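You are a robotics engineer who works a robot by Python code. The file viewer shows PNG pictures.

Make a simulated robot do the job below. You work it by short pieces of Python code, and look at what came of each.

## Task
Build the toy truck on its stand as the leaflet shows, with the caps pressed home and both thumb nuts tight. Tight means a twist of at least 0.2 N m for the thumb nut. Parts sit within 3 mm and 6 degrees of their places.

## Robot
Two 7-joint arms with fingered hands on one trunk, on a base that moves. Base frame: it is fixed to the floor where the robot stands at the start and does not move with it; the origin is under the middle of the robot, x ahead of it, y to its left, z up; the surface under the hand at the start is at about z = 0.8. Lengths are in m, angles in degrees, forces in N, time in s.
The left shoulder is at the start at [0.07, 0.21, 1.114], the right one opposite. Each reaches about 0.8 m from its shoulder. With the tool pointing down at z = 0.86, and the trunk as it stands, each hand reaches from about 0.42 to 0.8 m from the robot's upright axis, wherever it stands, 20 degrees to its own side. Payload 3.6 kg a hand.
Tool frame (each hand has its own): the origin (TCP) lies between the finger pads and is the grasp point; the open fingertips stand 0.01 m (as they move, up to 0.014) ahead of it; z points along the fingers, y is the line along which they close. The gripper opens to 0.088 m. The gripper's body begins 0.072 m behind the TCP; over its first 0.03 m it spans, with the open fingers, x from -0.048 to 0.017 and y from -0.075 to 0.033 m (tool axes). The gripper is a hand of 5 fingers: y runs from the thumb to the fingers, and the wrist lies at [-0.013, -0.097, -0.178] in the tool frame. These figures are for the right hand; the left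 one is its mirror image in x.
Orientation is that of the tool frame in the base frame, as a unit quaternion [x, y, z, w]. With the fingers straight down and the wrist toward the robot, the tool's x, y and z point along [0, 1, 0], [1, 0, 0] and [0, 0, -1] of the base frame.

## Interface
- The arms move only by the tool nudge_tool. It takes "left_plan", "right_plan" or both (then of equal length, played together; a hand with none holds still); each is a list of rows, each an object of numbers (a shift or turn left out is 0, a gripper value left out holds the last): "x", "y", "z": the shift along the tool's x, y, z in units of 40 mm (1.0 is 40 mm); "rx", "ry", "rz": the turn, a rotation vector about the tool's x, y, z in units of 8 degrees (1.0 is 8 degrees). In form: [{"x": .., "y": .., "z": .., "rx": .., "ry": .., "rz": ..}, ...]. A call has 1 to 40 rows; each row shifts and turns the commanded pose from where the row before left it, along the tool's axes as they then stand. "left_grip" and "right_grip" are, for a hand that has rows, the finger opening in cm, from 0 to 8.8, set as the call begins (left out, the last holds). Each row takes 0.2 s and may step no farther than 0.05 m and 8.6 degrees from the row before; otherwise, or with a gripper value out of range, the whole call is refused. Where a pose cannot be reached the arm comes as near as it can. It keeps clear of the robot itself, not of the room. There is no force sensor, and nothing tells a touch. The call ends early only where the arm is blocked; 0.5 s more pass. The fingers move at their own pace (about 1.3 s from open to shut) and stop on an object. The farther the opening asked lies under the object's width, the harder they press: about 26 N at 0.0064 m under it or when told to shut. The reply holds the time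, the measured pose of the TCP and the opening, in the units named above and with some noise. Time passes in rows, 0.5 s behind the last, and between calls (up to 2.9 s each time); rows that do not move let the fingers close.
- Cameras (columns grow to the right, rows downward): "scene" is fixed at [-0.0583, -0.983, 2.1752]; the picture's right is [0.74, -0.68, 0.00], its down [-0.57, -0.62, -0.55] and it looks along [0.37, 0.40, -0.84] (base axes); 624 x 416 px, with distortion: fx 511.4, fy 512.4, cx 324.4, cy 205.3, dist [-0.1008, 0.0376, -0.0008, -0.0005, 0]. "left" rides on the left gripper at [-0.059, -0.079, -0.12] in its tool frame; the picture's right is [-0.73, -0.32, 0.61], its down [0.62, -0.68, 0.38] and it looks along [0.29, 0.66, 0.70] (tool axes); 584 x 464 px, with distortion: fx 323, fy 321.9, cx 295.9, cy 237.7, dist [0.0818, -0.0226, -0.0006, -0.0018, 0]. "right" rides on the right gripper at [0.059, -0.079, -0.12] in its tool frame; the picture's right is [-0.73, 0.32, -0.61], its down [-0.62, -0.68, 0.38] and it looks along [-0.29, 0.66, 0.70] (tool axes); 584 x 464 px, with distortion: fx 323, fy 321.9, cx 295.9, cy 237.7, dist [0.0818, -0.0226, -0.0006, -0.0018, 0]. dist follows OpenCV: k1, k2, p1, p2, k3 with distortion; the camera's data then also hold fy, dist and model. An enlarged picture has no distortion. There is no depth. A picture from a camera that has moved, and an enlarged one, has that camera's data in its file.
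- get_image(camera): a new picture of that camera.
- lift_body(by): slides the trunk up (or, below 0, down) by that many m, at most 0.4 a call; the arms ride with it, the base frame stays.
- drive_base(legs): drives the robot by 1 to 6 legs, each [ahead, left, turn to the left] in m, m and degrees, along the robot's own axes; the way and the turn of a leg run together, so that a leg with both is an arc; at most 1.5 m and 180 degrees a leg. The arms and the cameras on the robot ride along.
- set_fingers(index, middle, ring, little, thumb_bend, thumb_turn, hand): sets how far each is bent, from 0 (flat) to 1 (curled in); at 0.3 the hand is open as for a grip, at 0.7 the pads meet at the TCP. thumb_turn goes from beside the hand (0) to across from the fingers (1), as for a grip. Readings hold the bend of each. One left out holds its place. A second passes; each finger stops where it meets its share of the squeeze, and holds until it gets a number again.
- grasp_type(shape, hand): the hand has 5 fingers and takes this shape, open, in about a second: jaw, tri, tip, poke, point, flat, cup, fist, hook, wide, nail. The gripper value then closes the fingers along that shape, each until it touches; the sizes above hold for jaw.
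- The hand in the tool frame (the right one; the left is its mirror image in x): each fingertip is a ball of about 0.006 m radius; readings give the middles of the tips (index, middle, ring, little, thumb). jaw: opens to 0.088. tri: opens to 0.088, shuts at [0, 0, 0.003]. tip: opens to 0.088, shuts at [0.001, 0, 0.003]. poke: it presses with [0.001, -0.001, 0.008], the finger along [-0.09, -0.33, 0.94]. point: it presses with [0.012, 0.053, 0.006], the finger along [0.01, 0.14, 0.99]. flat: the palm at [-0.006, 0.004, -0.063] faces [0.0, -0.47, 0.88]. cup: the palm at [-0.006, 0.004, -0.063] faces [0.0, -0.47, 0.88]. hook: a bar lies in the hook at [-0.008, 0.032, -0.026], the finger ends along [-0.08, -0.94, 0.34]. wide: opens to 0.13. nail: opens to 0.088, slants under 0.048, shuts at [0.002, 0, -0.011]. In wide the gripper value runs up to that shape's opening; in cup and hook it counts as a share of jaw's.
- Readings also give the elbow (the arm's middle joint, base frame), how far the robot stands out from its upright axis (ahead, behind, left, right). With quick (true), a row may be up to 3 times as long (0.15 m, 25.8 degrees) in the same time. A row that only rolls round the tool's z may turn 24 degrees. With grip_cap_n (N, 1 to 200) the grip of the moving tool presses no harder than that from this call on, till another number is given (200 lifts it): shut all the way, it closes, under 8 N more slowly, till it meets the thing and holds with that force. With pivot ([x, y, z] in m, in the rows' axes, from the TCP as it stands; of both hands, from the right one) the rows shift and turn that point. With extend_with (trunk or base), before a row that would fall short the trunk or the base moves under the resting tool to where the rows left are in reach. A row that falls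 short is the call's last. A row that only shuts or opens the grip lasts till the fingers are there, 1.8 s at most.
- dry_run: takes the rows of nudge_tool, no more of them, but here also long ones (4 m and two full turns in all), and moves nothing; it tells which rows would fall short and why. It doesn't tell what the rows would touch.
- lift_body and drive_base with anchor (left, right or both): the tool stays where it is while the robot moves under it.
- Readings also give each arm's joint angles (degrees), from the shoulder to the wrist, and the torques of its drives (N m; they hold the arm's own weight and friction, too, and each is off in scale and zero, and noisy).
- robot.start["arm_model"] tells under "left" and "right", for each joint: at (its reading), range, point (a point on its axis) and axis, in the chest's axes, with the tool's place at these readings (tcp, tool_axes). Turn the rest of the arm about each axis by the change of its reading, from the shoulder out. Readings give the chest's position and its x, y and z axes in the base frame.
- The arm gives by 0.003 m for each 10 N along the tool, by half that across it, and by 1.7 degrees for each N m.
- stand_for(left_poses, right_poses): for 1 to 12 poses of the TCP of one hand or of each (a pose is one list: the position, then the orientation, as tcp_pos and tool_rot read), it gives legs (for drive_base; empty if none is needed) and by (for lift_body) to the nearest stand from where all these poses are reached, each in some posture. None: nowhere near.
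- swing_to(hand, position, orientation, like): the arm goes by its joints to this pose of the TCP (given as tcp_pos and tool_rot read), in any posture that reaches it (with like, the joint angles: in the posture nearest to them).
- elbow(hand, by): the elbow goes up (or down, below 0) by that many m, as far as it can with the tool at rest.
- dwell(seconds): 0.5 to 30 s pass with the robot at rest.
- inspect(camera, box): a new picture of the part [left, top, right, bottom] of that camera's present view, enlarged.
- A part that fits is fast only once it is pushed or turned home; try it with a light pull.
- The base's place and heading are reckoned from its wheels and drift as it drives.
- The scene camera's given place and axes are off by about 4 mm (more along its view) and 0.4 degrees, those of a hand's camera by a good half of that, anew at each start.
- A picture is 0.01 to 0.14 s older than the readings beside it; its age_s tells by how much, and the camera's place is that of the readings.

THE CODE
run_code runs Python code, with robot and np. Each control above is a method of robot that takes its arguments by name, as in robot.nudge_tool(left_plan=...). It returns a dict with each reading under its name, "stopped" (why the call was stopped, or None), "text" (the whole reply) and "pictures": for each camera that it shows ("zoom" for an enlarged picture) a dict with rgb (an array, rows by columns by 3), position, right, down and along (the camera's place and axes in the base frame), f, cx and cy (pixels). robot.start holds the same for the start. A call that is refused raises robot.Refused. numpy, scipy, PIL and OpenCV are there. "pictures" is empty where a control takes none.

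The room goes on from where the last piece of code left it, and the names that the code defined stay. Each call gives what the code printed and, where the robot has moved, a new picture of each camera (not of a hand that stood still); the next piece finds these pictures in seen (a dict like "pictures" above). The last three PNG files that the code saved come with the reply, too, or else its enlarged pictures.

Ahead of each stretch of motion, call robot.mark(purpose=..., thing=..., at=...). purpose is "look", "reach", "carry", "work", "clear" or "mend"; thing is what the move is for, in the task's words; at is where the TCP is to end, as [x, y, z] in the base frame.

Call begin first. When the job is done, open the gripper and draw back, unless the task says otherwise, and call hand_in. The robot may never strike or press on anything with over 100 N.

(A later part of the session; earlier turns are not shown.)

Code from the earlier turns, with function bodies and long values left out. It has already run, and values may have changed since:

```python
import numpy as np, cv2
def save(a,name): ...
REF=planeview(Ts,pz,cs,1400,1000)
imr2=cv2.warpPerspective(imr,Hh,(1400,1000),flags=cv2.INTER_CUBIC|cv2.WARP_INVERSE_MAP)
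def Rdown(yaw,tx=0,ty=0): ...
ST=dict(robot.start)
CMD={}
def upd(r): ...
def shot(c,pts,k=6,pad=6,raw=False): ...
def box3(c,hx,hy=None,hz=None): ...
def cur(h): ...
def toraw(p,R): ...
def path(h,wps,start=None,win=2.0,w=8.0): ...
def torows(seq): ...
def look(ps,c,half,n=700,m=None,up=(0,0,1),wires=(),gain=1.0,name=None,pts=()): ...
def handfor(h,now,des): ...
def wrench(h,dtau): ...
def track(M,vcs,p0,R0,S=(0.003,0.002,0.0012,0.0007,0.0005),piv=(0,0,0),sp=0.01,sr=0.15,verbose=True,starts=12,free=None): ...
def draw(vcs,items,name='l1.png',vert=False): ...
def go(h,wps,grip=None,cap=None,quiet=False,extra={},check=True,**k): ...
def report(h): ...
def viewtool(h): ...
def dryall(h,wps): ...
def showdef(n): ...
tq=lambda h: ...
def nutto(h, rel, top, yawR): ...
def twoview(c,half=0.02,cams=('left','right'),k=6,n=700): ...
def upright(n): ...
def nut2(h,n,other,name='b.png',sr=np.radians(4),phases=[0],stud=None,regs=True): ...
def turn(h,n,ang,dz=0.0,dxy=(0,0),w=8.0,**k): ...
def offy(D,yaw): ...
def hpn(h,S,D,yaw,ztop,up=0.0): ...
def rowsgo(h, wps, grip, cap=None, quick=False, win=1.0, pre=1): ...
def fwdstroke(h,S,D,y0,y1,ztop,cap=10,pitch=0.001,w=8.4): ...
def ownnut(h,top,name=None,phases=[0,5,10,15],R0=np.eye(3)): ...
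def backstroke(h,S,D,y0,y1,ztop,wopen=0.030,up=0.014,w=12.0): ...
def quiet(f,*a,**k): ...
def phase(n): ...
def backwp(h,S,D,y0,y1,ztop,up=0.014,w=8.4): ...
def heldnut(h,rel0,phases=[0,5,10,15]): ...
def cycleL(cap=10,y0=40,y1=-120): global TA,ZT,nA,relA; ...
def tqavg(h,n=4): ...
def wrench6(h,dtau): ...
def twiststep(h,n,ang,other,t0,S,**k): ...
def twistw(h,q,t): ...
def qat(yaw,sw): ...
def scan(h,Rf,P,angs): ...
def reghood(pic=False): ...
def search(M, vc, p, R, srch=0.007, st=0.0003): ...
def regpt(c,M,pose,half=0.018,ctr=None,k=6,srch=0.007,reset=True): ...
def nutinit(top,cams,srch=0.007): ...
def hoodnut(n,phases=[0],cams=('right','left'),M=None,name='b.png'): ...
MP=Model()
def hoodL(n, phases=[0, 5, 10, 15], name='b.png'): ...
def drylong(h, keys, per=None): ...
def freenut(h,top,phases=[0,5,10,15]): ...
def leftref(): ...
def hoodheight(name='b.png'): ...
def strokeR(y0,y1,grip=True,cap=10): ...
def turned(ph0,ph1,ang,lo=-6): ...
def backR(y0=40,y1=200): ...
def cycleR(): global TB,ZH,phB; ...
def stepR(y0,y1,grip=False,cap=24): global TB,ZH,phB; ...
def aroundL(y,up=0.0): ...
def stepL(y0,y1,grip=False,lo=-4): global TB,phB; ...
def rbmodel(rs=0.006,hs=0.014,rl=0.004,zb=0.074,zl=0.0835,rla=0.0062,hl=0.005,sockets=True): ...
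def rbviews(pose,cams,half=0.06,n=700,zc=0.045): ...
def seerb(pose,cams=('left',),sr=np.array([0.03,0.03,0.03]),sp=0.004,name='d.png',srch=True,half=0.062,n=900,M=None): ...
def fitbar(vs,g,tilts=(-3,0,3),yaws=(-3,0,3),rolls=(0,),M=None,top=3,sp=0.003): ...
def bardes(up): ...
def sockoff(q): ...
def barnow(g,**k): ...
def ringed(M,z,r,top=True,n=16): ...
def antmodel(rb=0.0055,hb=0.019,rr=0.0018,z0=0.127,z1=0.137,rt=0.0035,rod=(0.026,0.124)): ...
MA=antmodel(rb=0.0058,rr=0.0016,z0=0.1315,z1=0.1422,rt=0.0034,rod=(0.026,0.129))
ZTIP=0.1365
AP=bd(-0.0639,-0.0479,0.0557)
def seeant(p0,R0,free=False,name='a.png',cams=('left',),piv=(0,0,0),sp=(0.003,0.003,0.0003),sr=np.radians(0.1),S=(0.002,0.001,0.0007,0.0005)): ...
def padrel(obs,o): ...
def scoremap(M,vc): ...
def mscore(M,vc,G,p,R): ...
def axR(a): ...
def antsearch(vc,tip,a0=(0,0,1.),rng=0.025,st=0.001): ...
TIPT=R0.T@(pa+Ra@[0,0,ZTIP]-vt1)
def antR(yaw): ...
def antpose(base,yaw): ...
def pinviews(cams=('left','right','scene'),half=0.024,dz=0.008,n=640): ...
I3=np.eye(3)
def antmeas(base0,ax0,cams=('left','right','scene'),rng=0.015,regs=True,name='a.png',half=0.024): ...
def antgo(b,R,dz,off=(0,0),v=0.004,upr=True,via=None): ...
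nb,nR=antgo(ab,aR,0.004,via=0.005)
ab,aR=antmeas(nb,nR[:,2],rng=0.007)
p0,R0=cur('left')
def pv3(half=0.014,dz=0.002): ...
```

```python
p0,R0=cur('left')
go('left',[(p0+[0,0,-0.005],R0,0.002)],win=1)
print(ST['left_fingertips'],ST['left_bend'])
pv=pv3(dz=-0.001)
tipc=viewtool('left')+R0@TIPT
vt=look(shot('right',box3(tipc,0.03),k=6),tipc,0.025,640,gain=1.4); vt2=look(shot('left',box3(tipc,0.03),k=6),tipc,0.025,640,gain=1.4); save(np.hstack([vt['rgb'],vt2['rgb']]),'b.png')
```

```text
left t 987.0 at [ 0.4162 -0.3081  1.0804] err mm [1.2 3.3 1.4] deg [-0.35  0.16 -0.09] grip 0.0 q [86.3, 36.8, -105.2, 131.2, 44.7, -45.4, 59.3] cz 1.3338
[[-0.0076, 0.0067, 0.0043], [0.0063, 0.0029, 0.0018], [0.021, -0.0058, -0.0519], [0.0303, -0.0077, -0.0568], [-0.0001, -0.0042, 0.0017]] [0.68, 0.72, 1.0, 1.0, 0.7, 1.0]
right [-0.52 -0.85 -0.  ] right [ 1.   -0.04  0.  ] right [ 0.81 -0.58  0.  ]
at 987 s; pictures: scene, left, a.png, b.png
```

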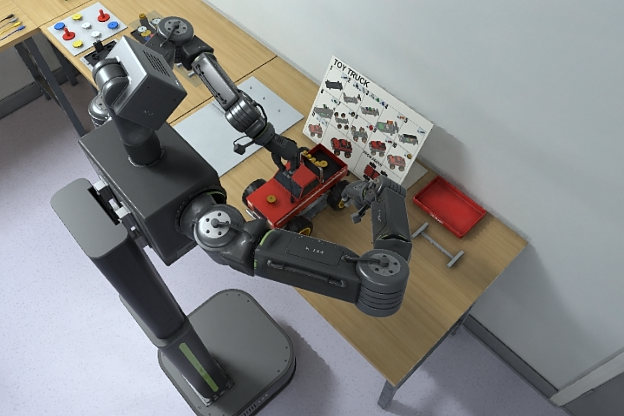

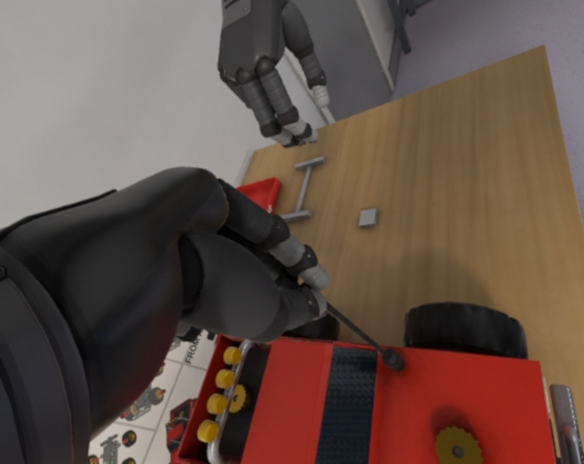

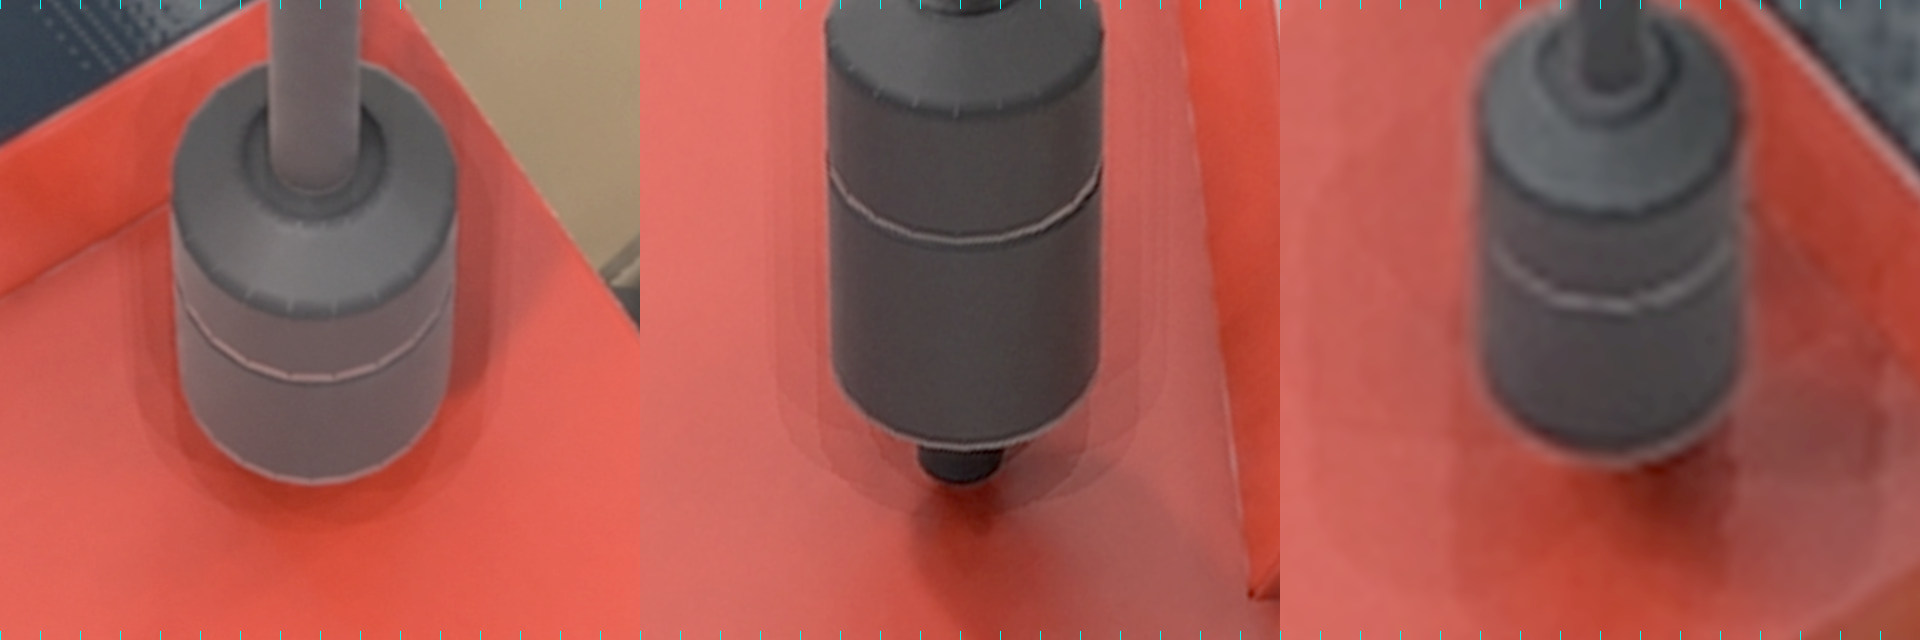

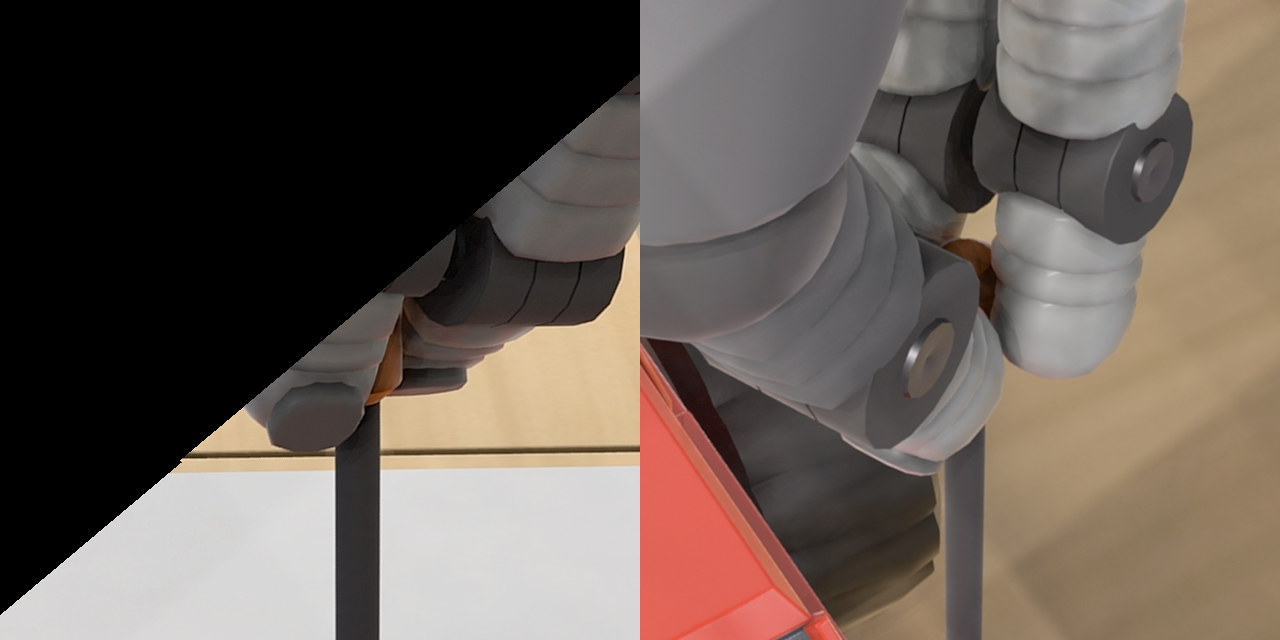

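```python
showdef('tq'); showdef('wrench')
tA=np.array(ST['left_joint torques'])
p0,R0=cur('left')
robot.mark(purpose='work',thing='antenna',at=[float(v) for v in toraw(p0-[0,0,0.008],R0)[0]])
go('left',[(p0+[-0.0003,0,-0.008],R0,0.002)],grip=0.0,cap=12,win=1)
tB=np.array(ST['left_joint torques']); print(tA,tB,wrench('left',tB-tA))
print(ST['left_fingertips'],ST['left_bend'])
pv=pv3(dz=-0.004)
def tipview():
    tipc=AP+[0,0,ZTIP-0.009]
    v=[look(shot(h,box3(tipc,0.03),k=6),tipc,0.025,640,gain=1.4) for h in ('left','right','scene')]; save(np.hstack([x['rgb'] for x in v]),'b.png')
tipview()
```

```text
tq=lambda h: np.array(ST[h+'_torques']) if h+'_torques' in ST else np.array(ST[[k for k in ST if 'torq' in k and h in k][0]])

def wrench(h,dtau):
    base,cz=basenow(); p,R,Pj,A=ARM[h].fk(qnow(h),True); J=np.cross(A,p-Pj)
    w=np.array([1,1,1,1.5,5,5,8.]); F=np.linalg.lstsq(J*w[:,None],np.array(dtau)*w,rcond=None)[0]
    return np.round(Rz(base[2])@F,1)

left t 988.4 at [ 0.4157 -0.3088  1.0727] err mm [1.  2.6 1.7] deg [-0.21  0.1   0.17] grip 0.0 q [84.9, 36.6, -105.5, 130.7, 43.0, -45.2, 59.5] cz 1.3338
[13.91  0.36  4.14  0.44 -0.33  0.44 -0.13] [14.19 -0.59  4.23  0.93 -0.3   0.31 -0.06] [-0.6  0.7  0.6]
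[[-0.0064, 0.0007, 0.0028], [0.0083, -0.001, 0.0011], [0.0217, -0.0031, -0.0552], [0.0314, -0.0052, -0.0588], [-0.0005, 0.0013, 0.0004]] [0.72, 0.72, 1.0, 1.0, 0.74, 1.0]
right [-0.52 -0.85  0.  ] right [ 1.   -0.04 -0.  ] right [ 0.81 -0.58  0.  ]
at 988 s; pictures: scene, left, a.png, b.png
```

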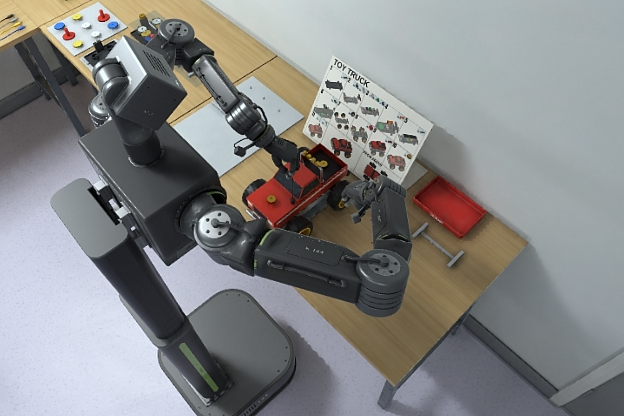

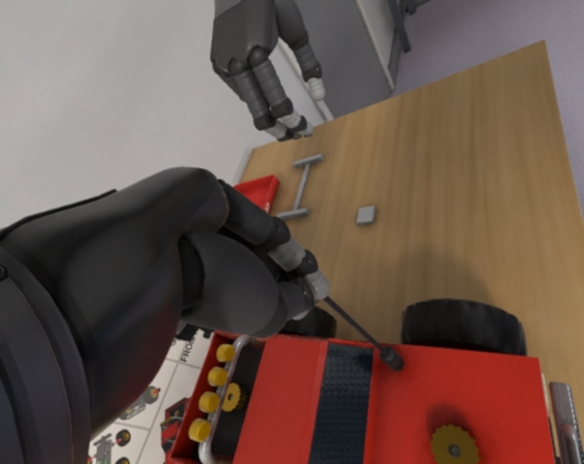

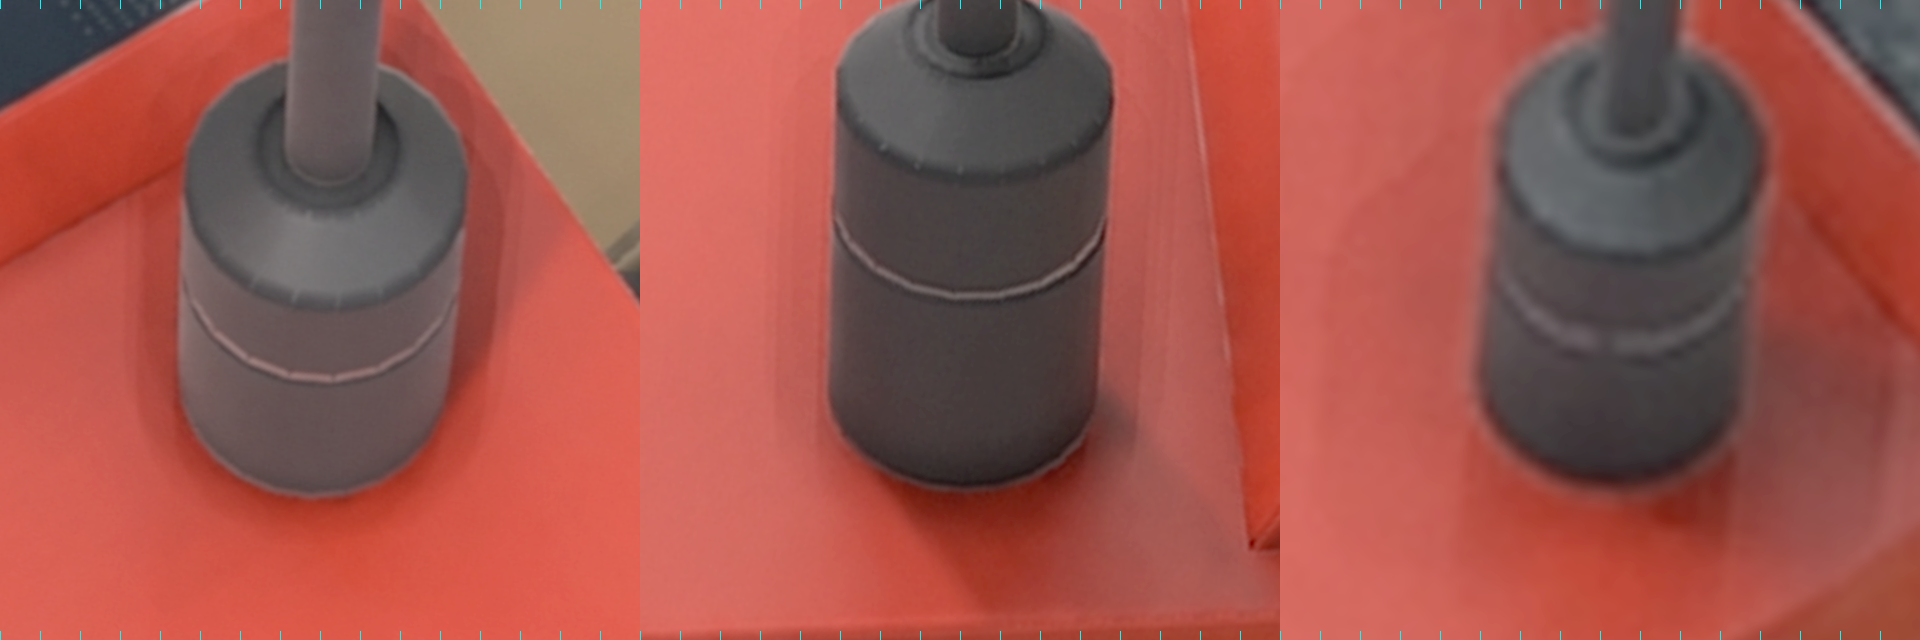

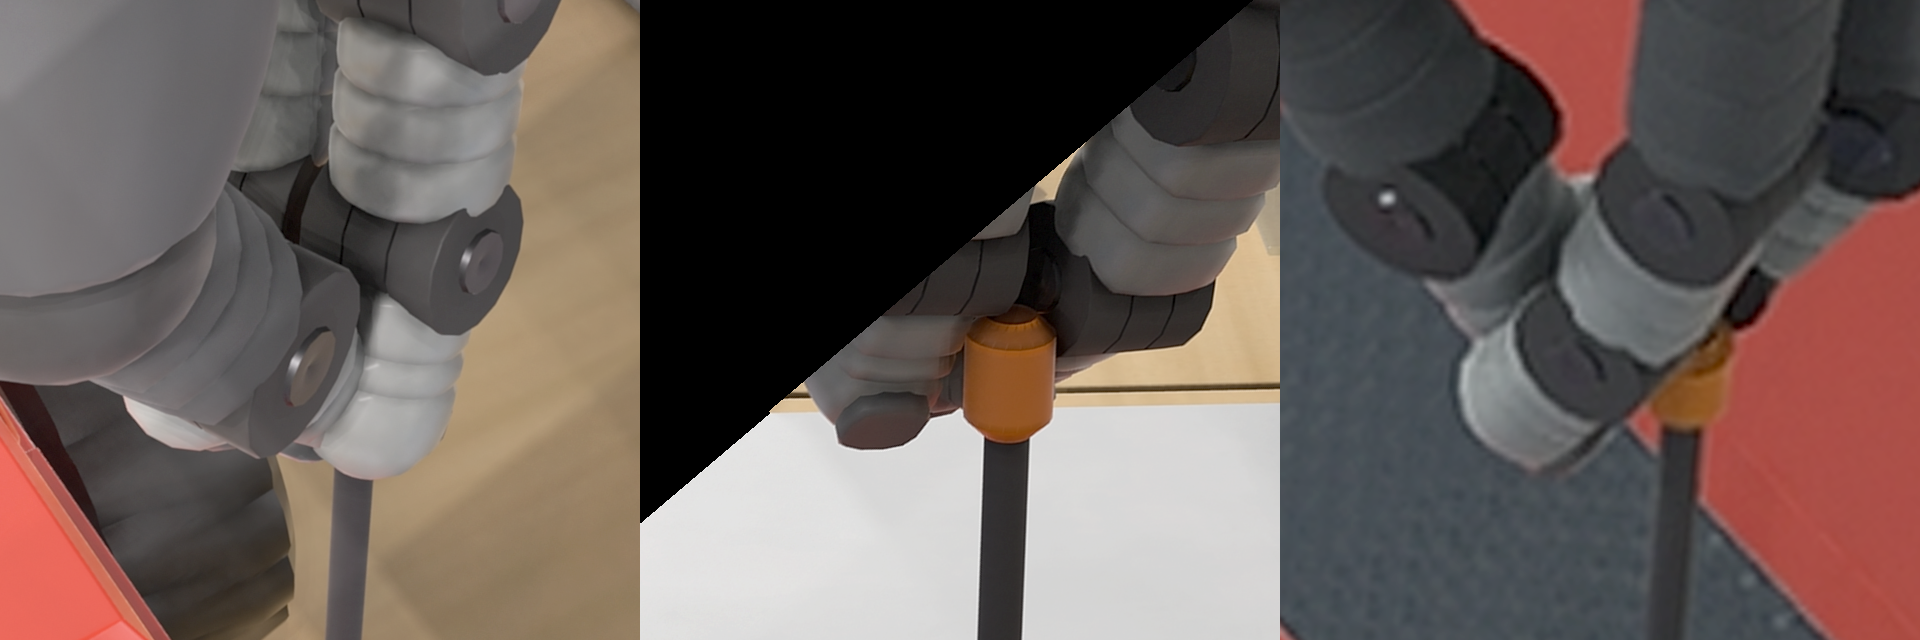

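```python
p0,R0=cur('left')
back=-R0[:,1]*np.array([1,1,0]); back/=np.linalg.norm(back)
pe=p0+back*0.008+[0,0,0.024]
robot.mark(purpose='clear',thing='antenna',at=[float(v) for v in toraw(pe,R0)[0]])
go('left',[(p0+back*0.006+[0,0,0.004],R0,0.003),(pe,R0,0.007)],win=1)
print(ST['left_fingertips'],ST['left_bend'])
pv=pv3(dz=-0.004)
tipview()
```

```text
left t 990.2 at [ 0.4118 -0.303   1.0961] err mm [1.7 1.9 1.1] deg [-0.21  0.1   0.17] grip 0.0 q [88.1, 38.5, -104.1, 133.6, 47.2, -46.3, 58.7] cz 1.3338
[[-0.0064, 0.0007, 0.0028], [0.0083, -0.001, 0.0011], [0.0217, -0.0031, -0.0552], [0.0314, -0.0052, -0.0588], [-0.0005, 0.0013, 0.0004]] [0.72, 0.72, 1.0, 1.0, 0.74, 1.0]
right [-0.55 -0.84  0.  ] right [ 1.   -0.04  0.  ] right [ 0.81 -0.58  0.  ]
at 990 s; pictures: scene, left, a.png, b.png
```

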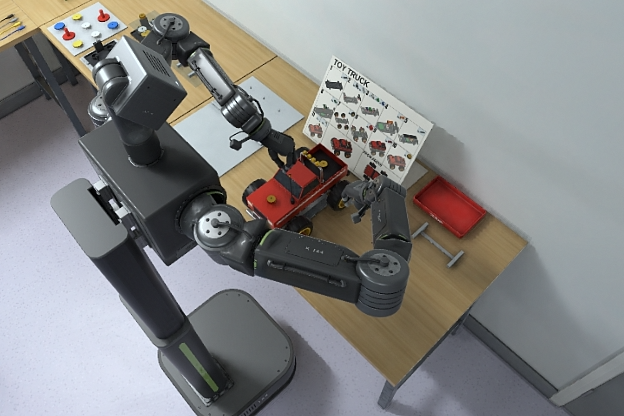

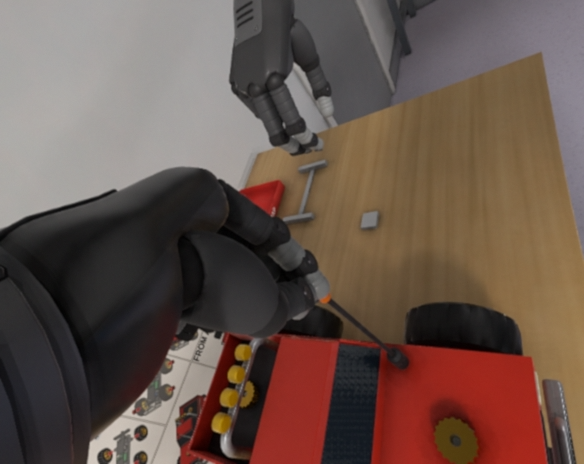

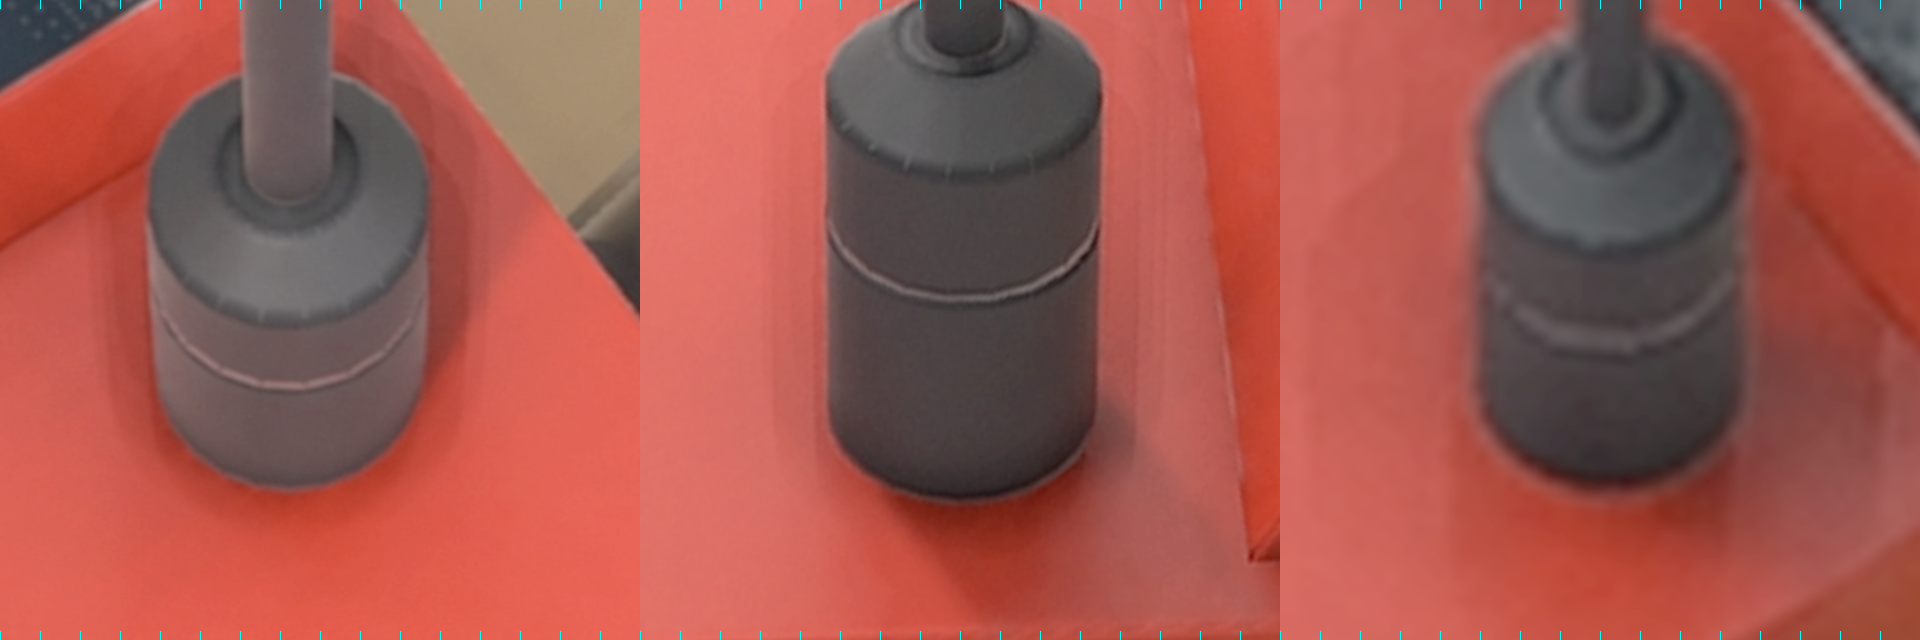

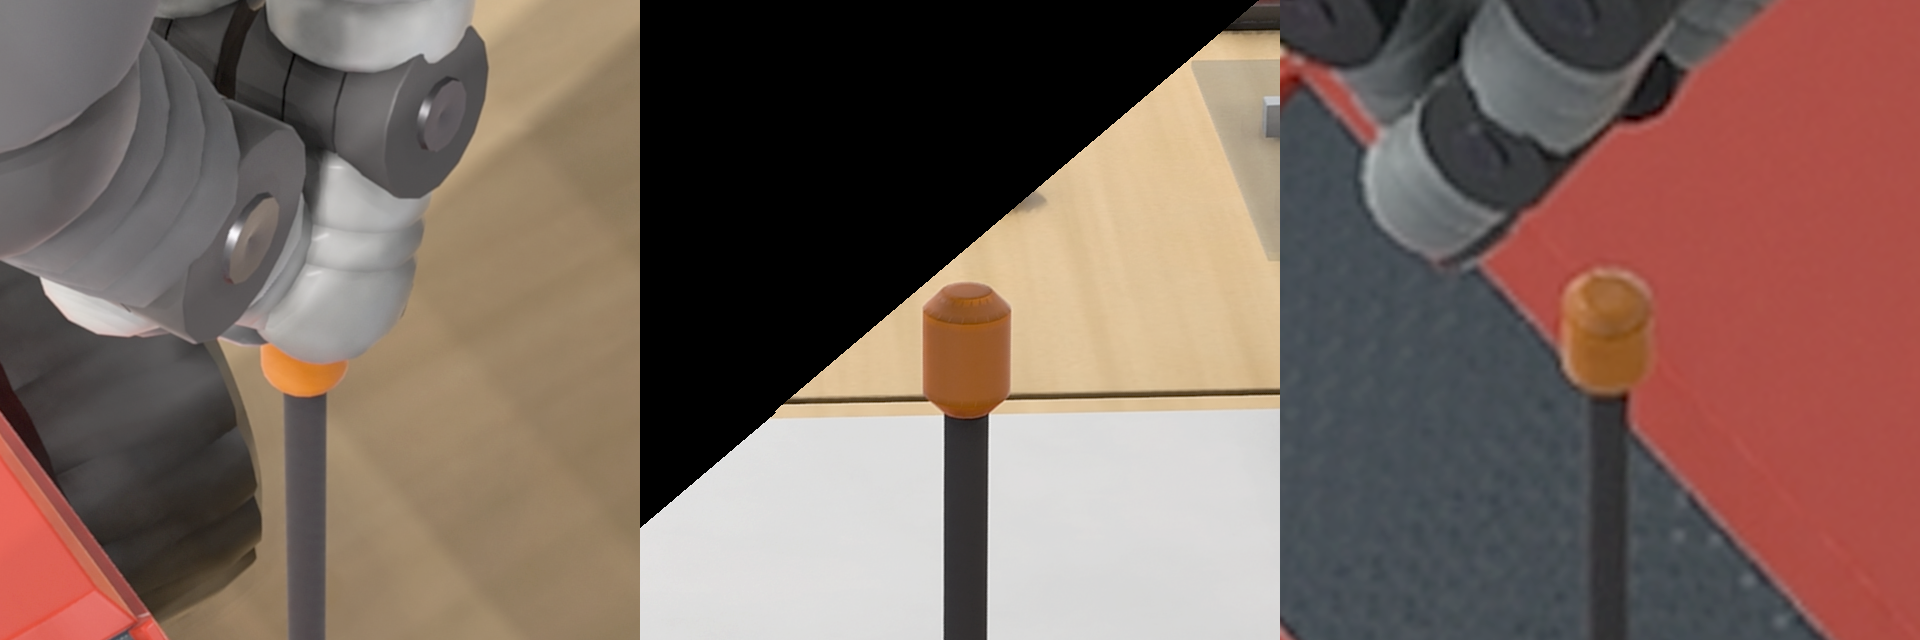

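```python
save(np.clip(REF,0,255).astype(np.uint8),'a.png'); save(np.clip(imr2,0,255).astype(np.uint8),'b.png')
```

```text
at 990 s; pictures: a.png, b.png
```

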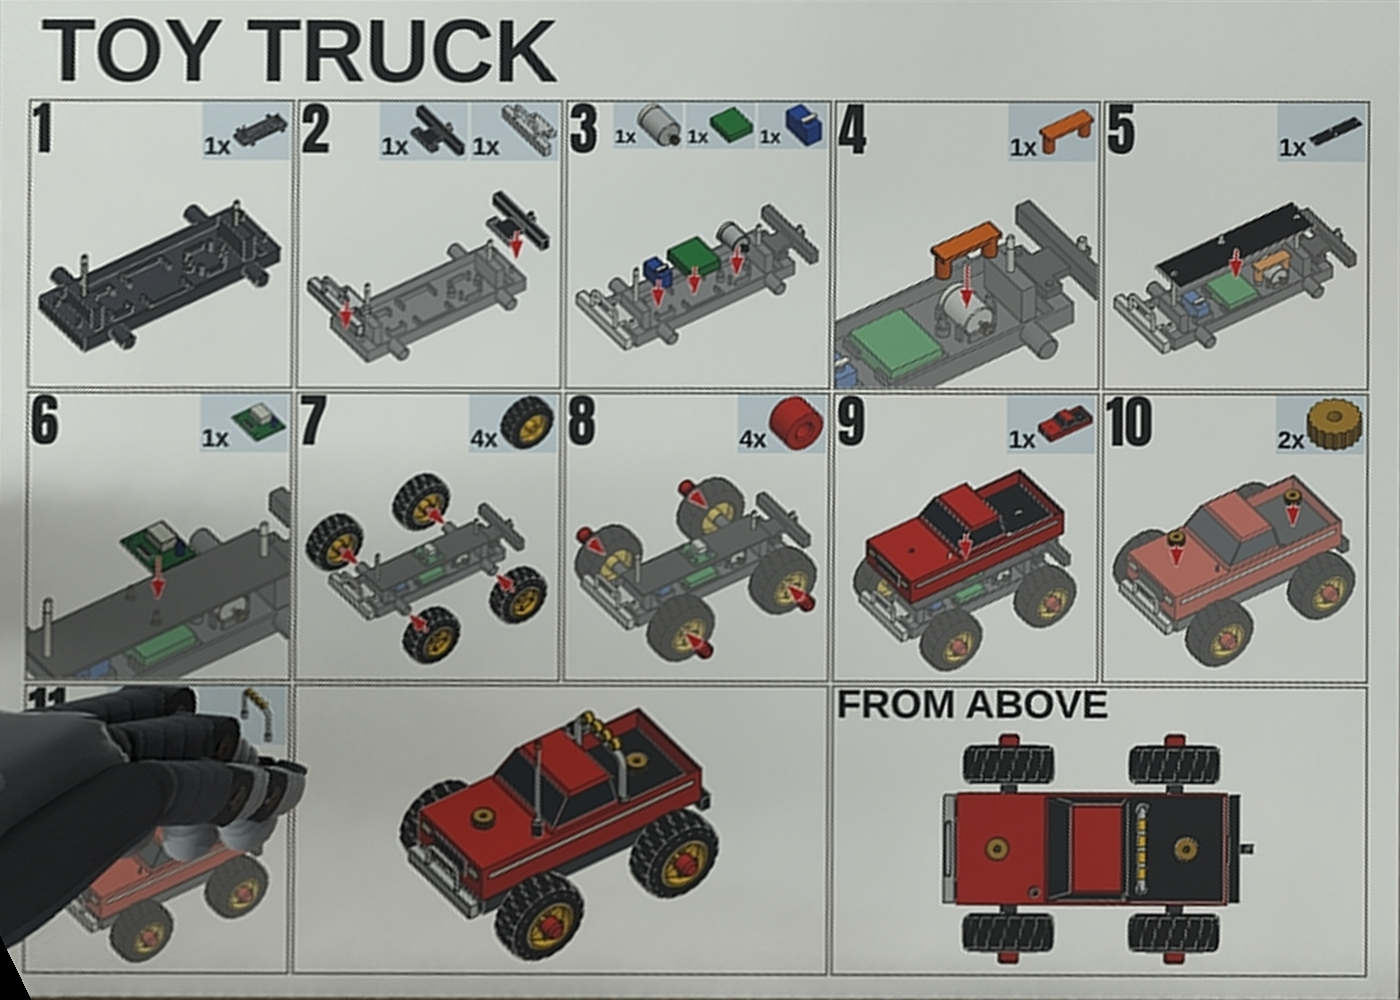

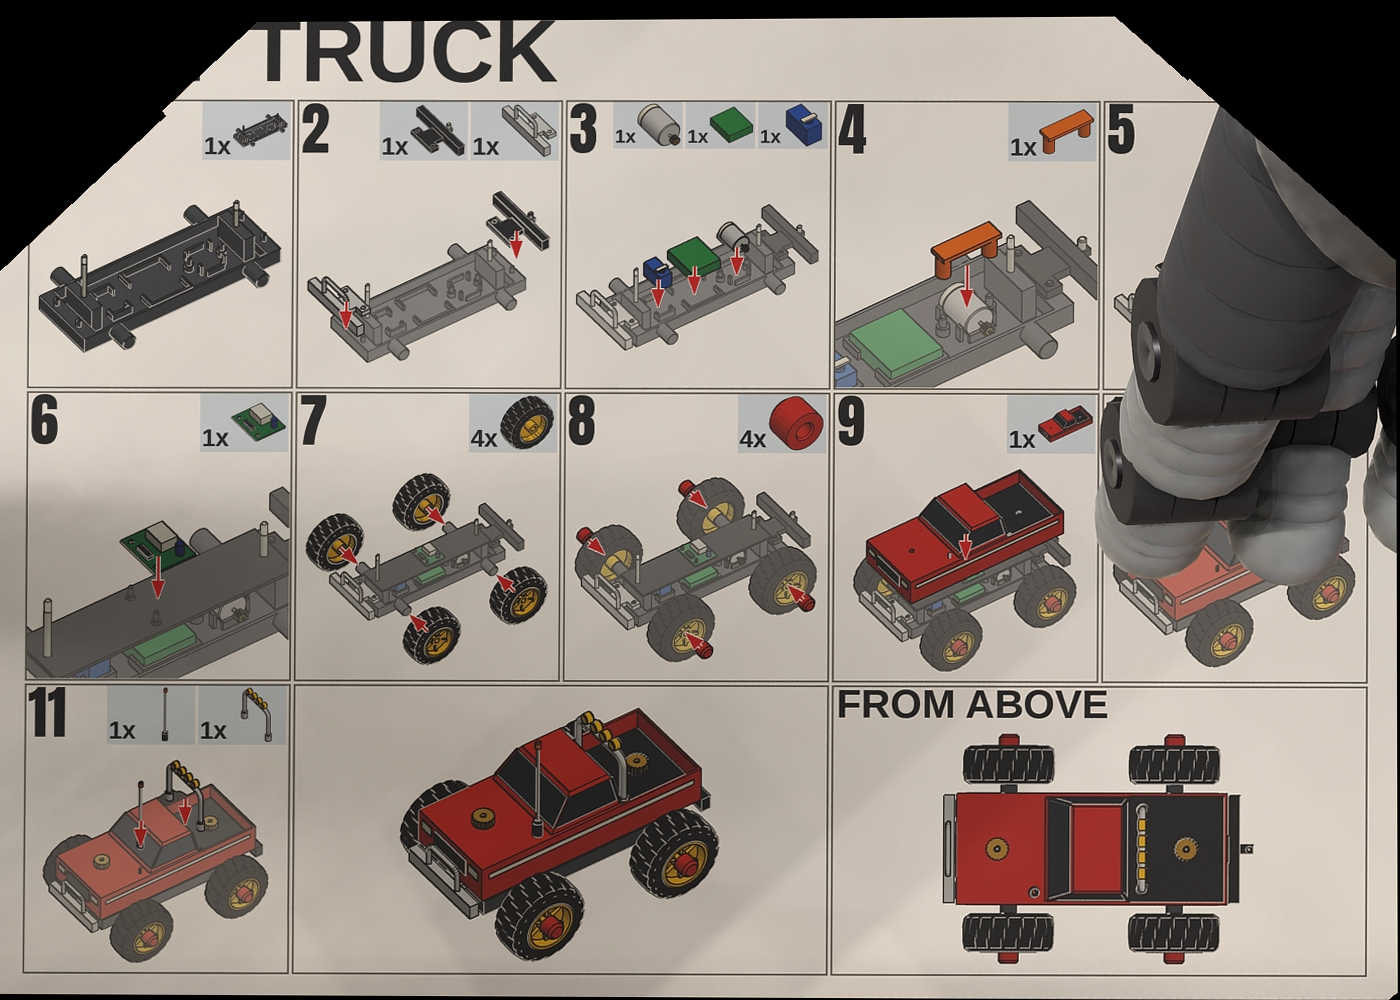

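```python
p0,R0=cur('left')
pc=np.array([0.4149,-0.3148,1.0832])
robot.mark(purpose='work',thing='antenna',at=[float(v) for v in toraw(pc-[0,0,0.004],R0)[0]])
go('left',[(pc+[0,0,0.008],R0,0.005),(pc+[0,0,0.002],R0,0.003)],win=1)
tA=tq('left')
tipview()
```

```text
left t 991.5 at [ 0.4179 -0.313   1.0871] err mm [3.  1.7 1.9] deg [-0.21  0.09  0.02] grip 0.0 q [87.5, 35.7, -105.5, 131.0, 45.0, -45.5, 60.4] cz 1.3367
at 992 s; pictures: scene, left, b.png
```

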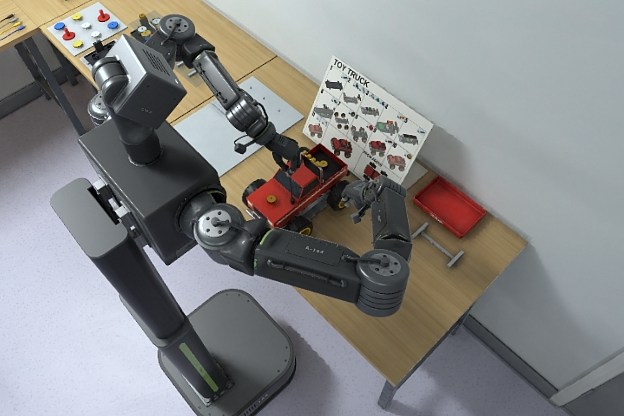

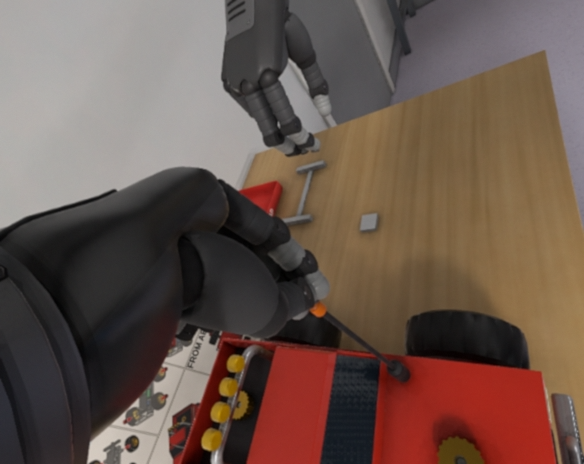

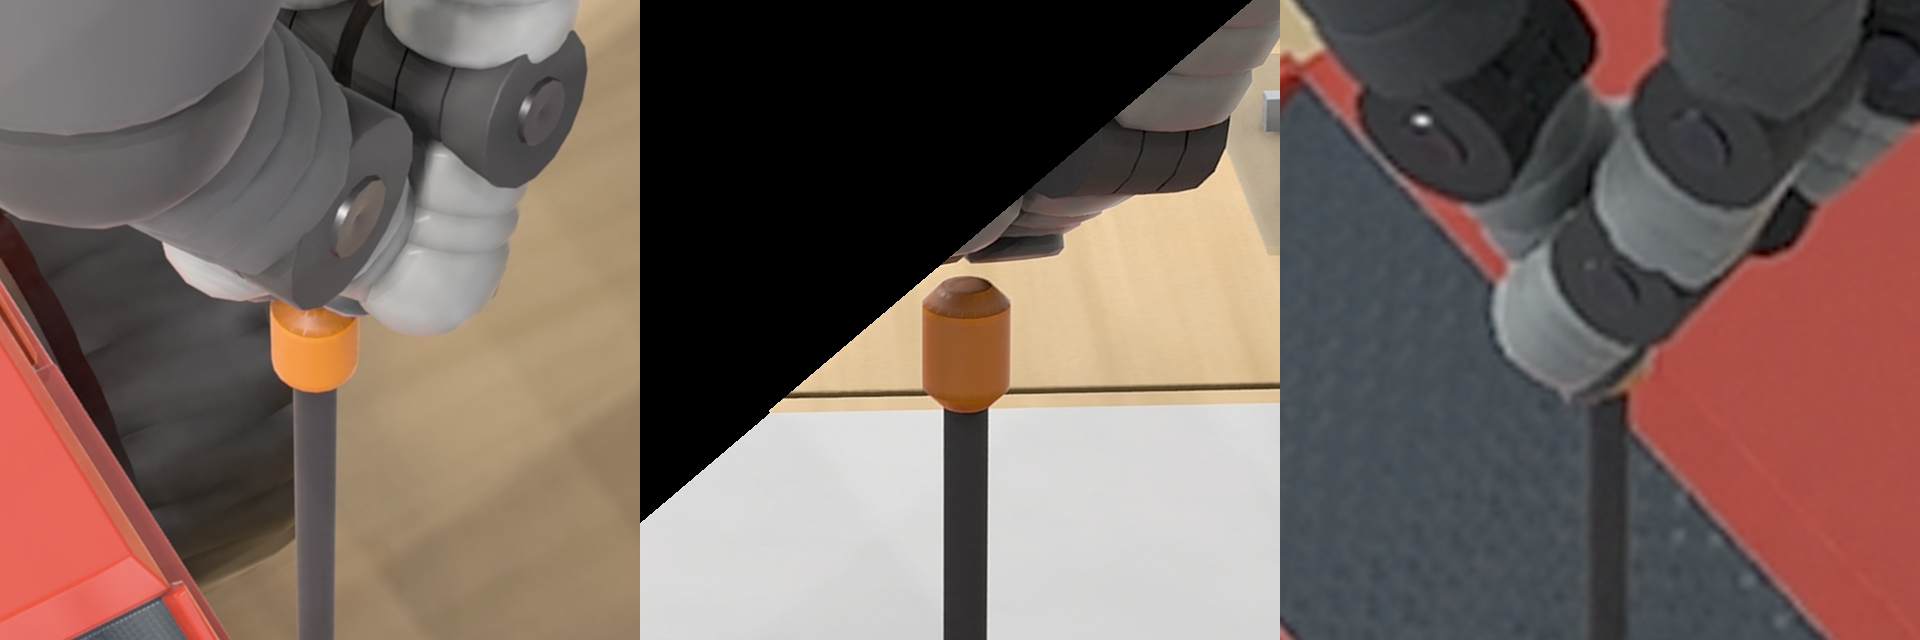

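```python
p0,R0=cur('left')
pvA=pinviews(half=0.014,dz=-0.004)
go('left',[(p0+[0.001,0.0003,-0.002],R0,0.002),(p0+[0.001,0.0003,-0.008],R0,0.002)],win=1)
tB=tq('left'); print(tA,tB,wrench('left',tB-tA)); print(ST['left_fingertips'],ST['left_bend'])
pv=pv3(dz=-0.004)
tipview()
```

```text
left t 993.2 at [ 0.4181 -0.3119  1.084 ] err mm [2.2 2.5 6.8] deg [-0.43  0.03  0.07] grip 0.0 q [86.7, 35.8, -105.6, 130.6, 44.1, -45.0, 60.2] cz 1.3366
[14.2  -0.46  4.34  0.67 -0.29  0.41 -0.06] [ 9.72 -0.3   1.33 -0.51  0.19 -0.51 -0.24] [  0.8  -1.4 -12.2]
[[-0.007, 0.0027, 0.0022], [0.0083, -0.001, 0.0011], [0.0217, -0.0031, -0.0552], [0.0314, -0.0052, -0.0588], [-0.0009, 0.0042, -0.0012]] [0.71, 0.72, 1.0, 1.0, 0.74, 1.0]
right [-0.5  -0.87 -0.  ] right [ 1.   -0.04  0.  ] right [ 0.81 -0.58  0.  ]
at 993 s; pictures: scene, left, a.png, b.png
```

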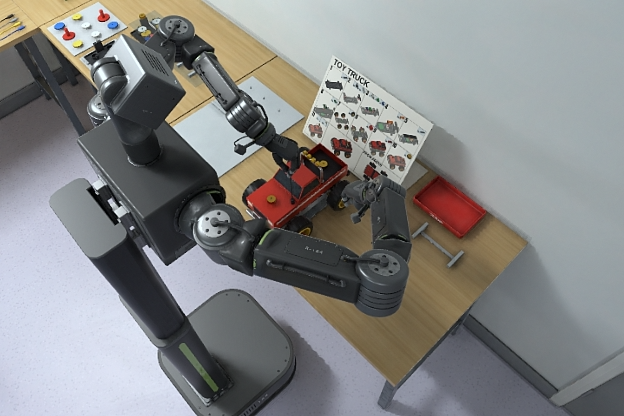

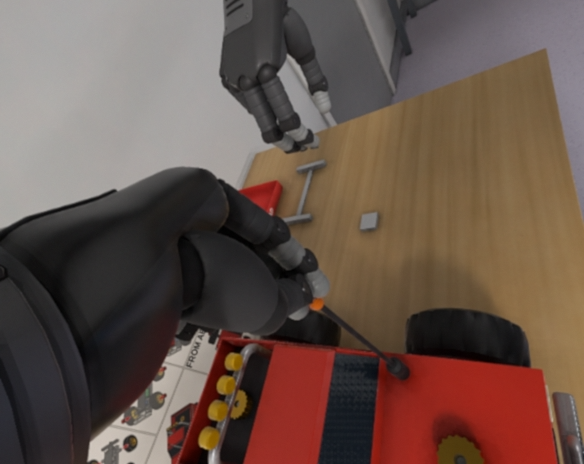

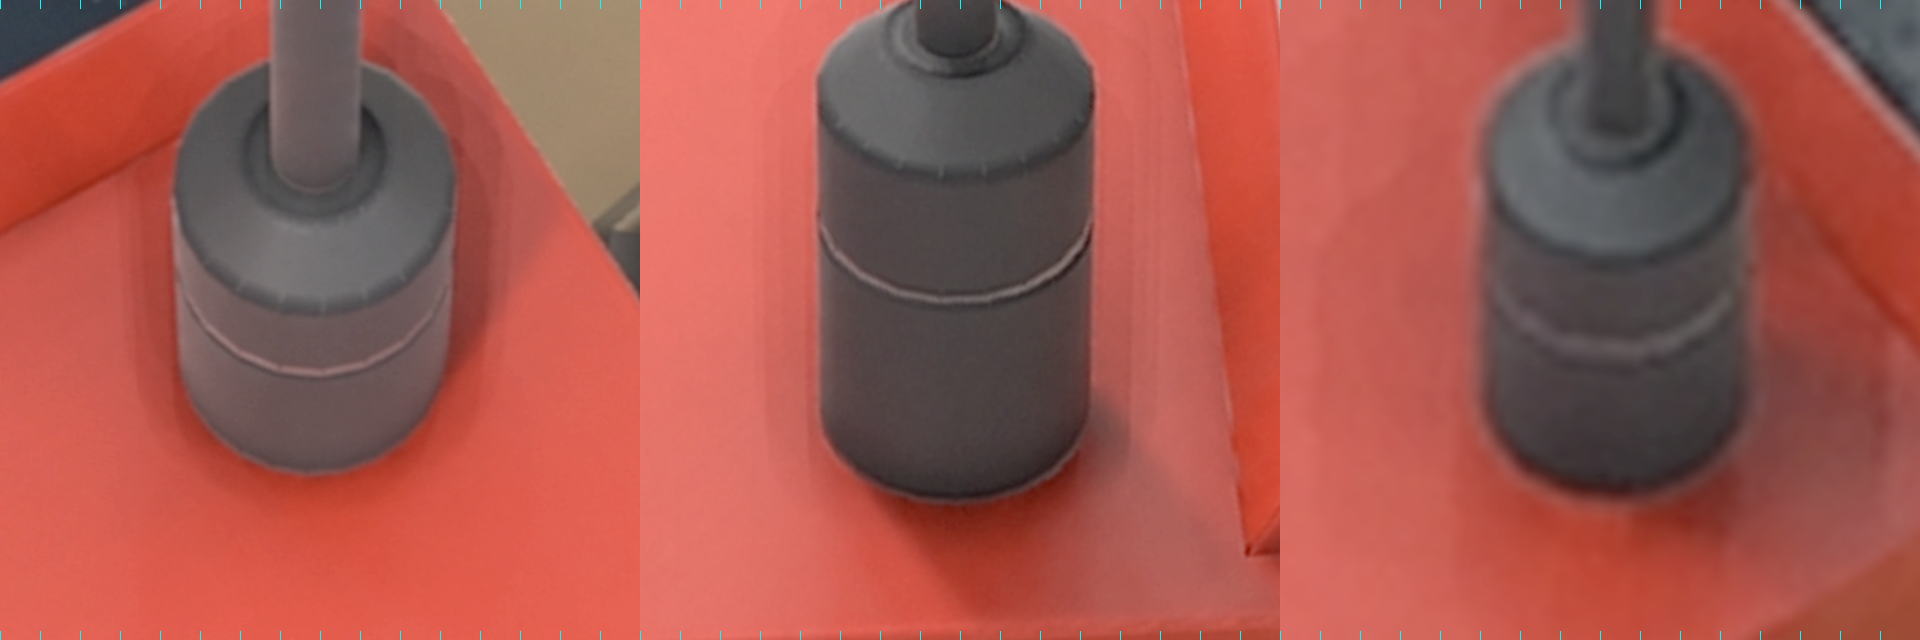

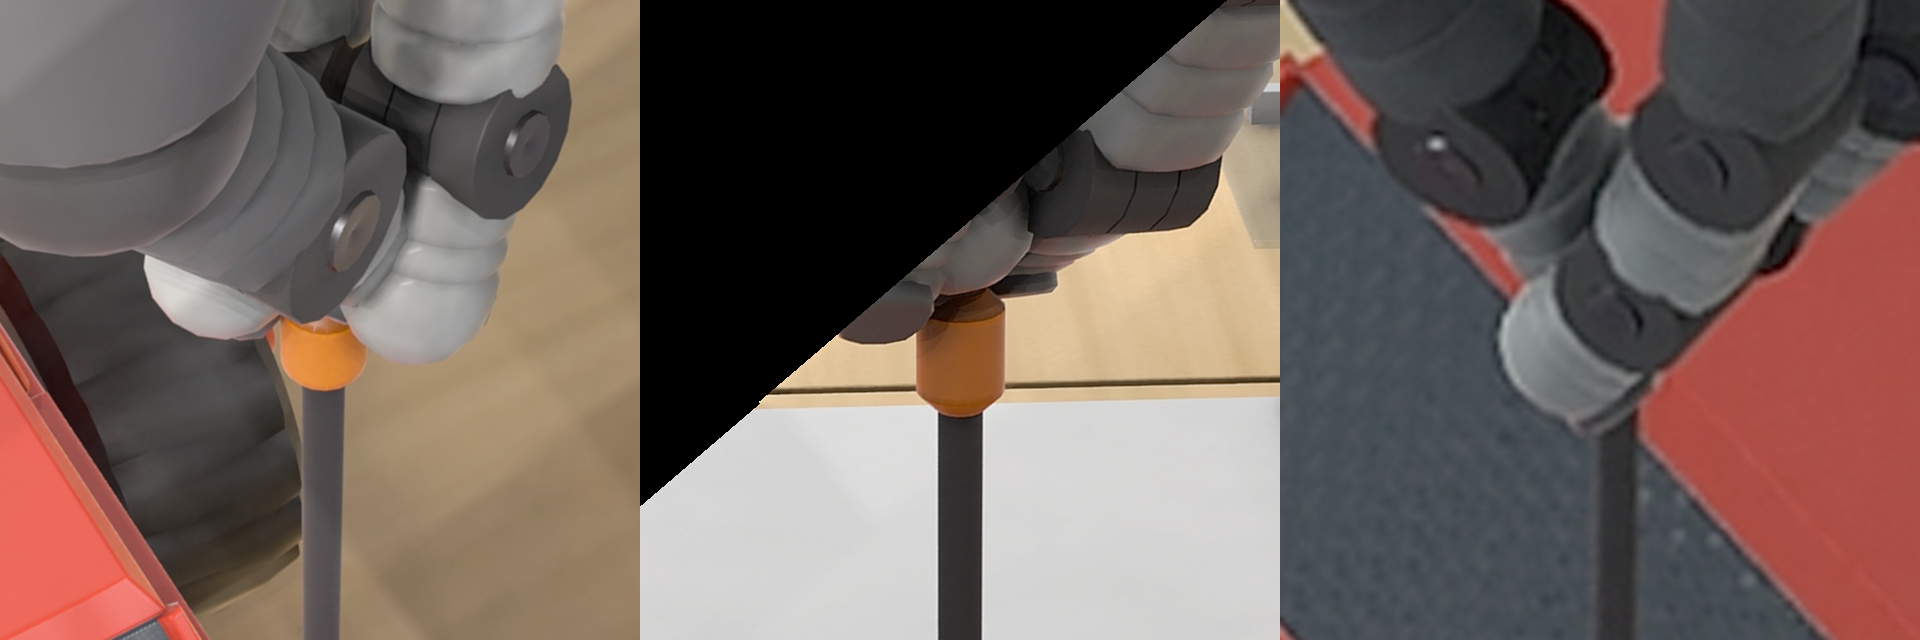

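```python
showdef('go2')
p0,R0=cur('left')
PE=np.array([0.50,-0.02,1.09]); RE=Rdown(-80)
ok=dryall('left',[(p0+[0,0,0.03],R0,0.01),(np.array([0.47,-0.2,1.13]),Rdown(-65),0.035),(PE,RE,0.04)])
if ok:
    robot.mark(purpose='clear',thing='toy truck',at=[float(v) for v in toraw(PE,RE)[0]])
    go('left',[(p0+[0,0,0.03],R0,0.01)],win=1)
    seq=path('left',[(np.array([0.47,-0.2,1.13]),Rdown(-65),0.035),(PE,RE,0.04)]); rows=torows(seq)
    r=upd(robot.nudge_tool(left_plan=rows,left_grip=8.8,right_plan=[{'x':0}]*len(rows),right_grip=8.8)); CMD['left']=seq[-1]; report('left'); report('right')
    print([l for l in r['text'].split('\n') if 'short' in l or 'blocked' in l])
```

```text
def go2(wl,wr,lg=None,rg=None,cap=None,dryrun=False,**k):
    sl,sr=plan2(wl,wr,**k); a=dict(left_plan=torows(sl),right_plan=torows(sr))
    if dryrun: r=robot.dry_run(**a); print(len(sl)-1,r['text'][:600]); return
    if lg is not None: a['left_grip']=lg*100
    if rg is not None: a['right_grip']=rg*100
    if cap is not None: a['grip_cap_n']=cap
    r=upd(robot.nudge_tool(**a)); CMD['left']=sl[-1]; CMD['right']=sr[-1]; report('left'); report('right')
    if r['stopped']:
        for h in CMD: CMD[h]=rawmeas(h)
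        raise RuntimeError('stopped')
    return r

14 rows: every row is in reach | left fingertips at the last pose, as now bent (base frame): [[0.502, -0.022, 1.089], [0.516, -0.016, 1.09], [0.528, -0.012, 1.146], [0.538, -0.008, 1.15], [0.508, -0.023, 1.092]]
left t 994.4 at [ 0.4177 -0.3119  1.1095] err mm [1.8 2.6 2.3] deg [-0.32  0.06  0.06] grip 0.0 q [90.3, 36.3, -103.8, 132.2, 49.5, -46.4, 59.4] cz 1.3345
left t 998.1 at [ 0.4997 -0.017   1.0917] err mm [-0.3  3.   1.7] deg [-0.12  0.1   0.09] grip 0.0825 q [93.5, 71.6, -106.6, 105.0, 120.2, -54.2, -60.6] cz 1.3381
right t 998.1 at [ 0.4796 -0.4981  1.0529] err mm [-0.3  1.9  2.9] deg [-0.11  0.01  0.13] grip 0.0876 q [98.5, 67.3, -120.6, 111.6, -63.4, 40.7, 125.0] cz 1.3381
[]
at 998 s; pictures: scene, right, left
```

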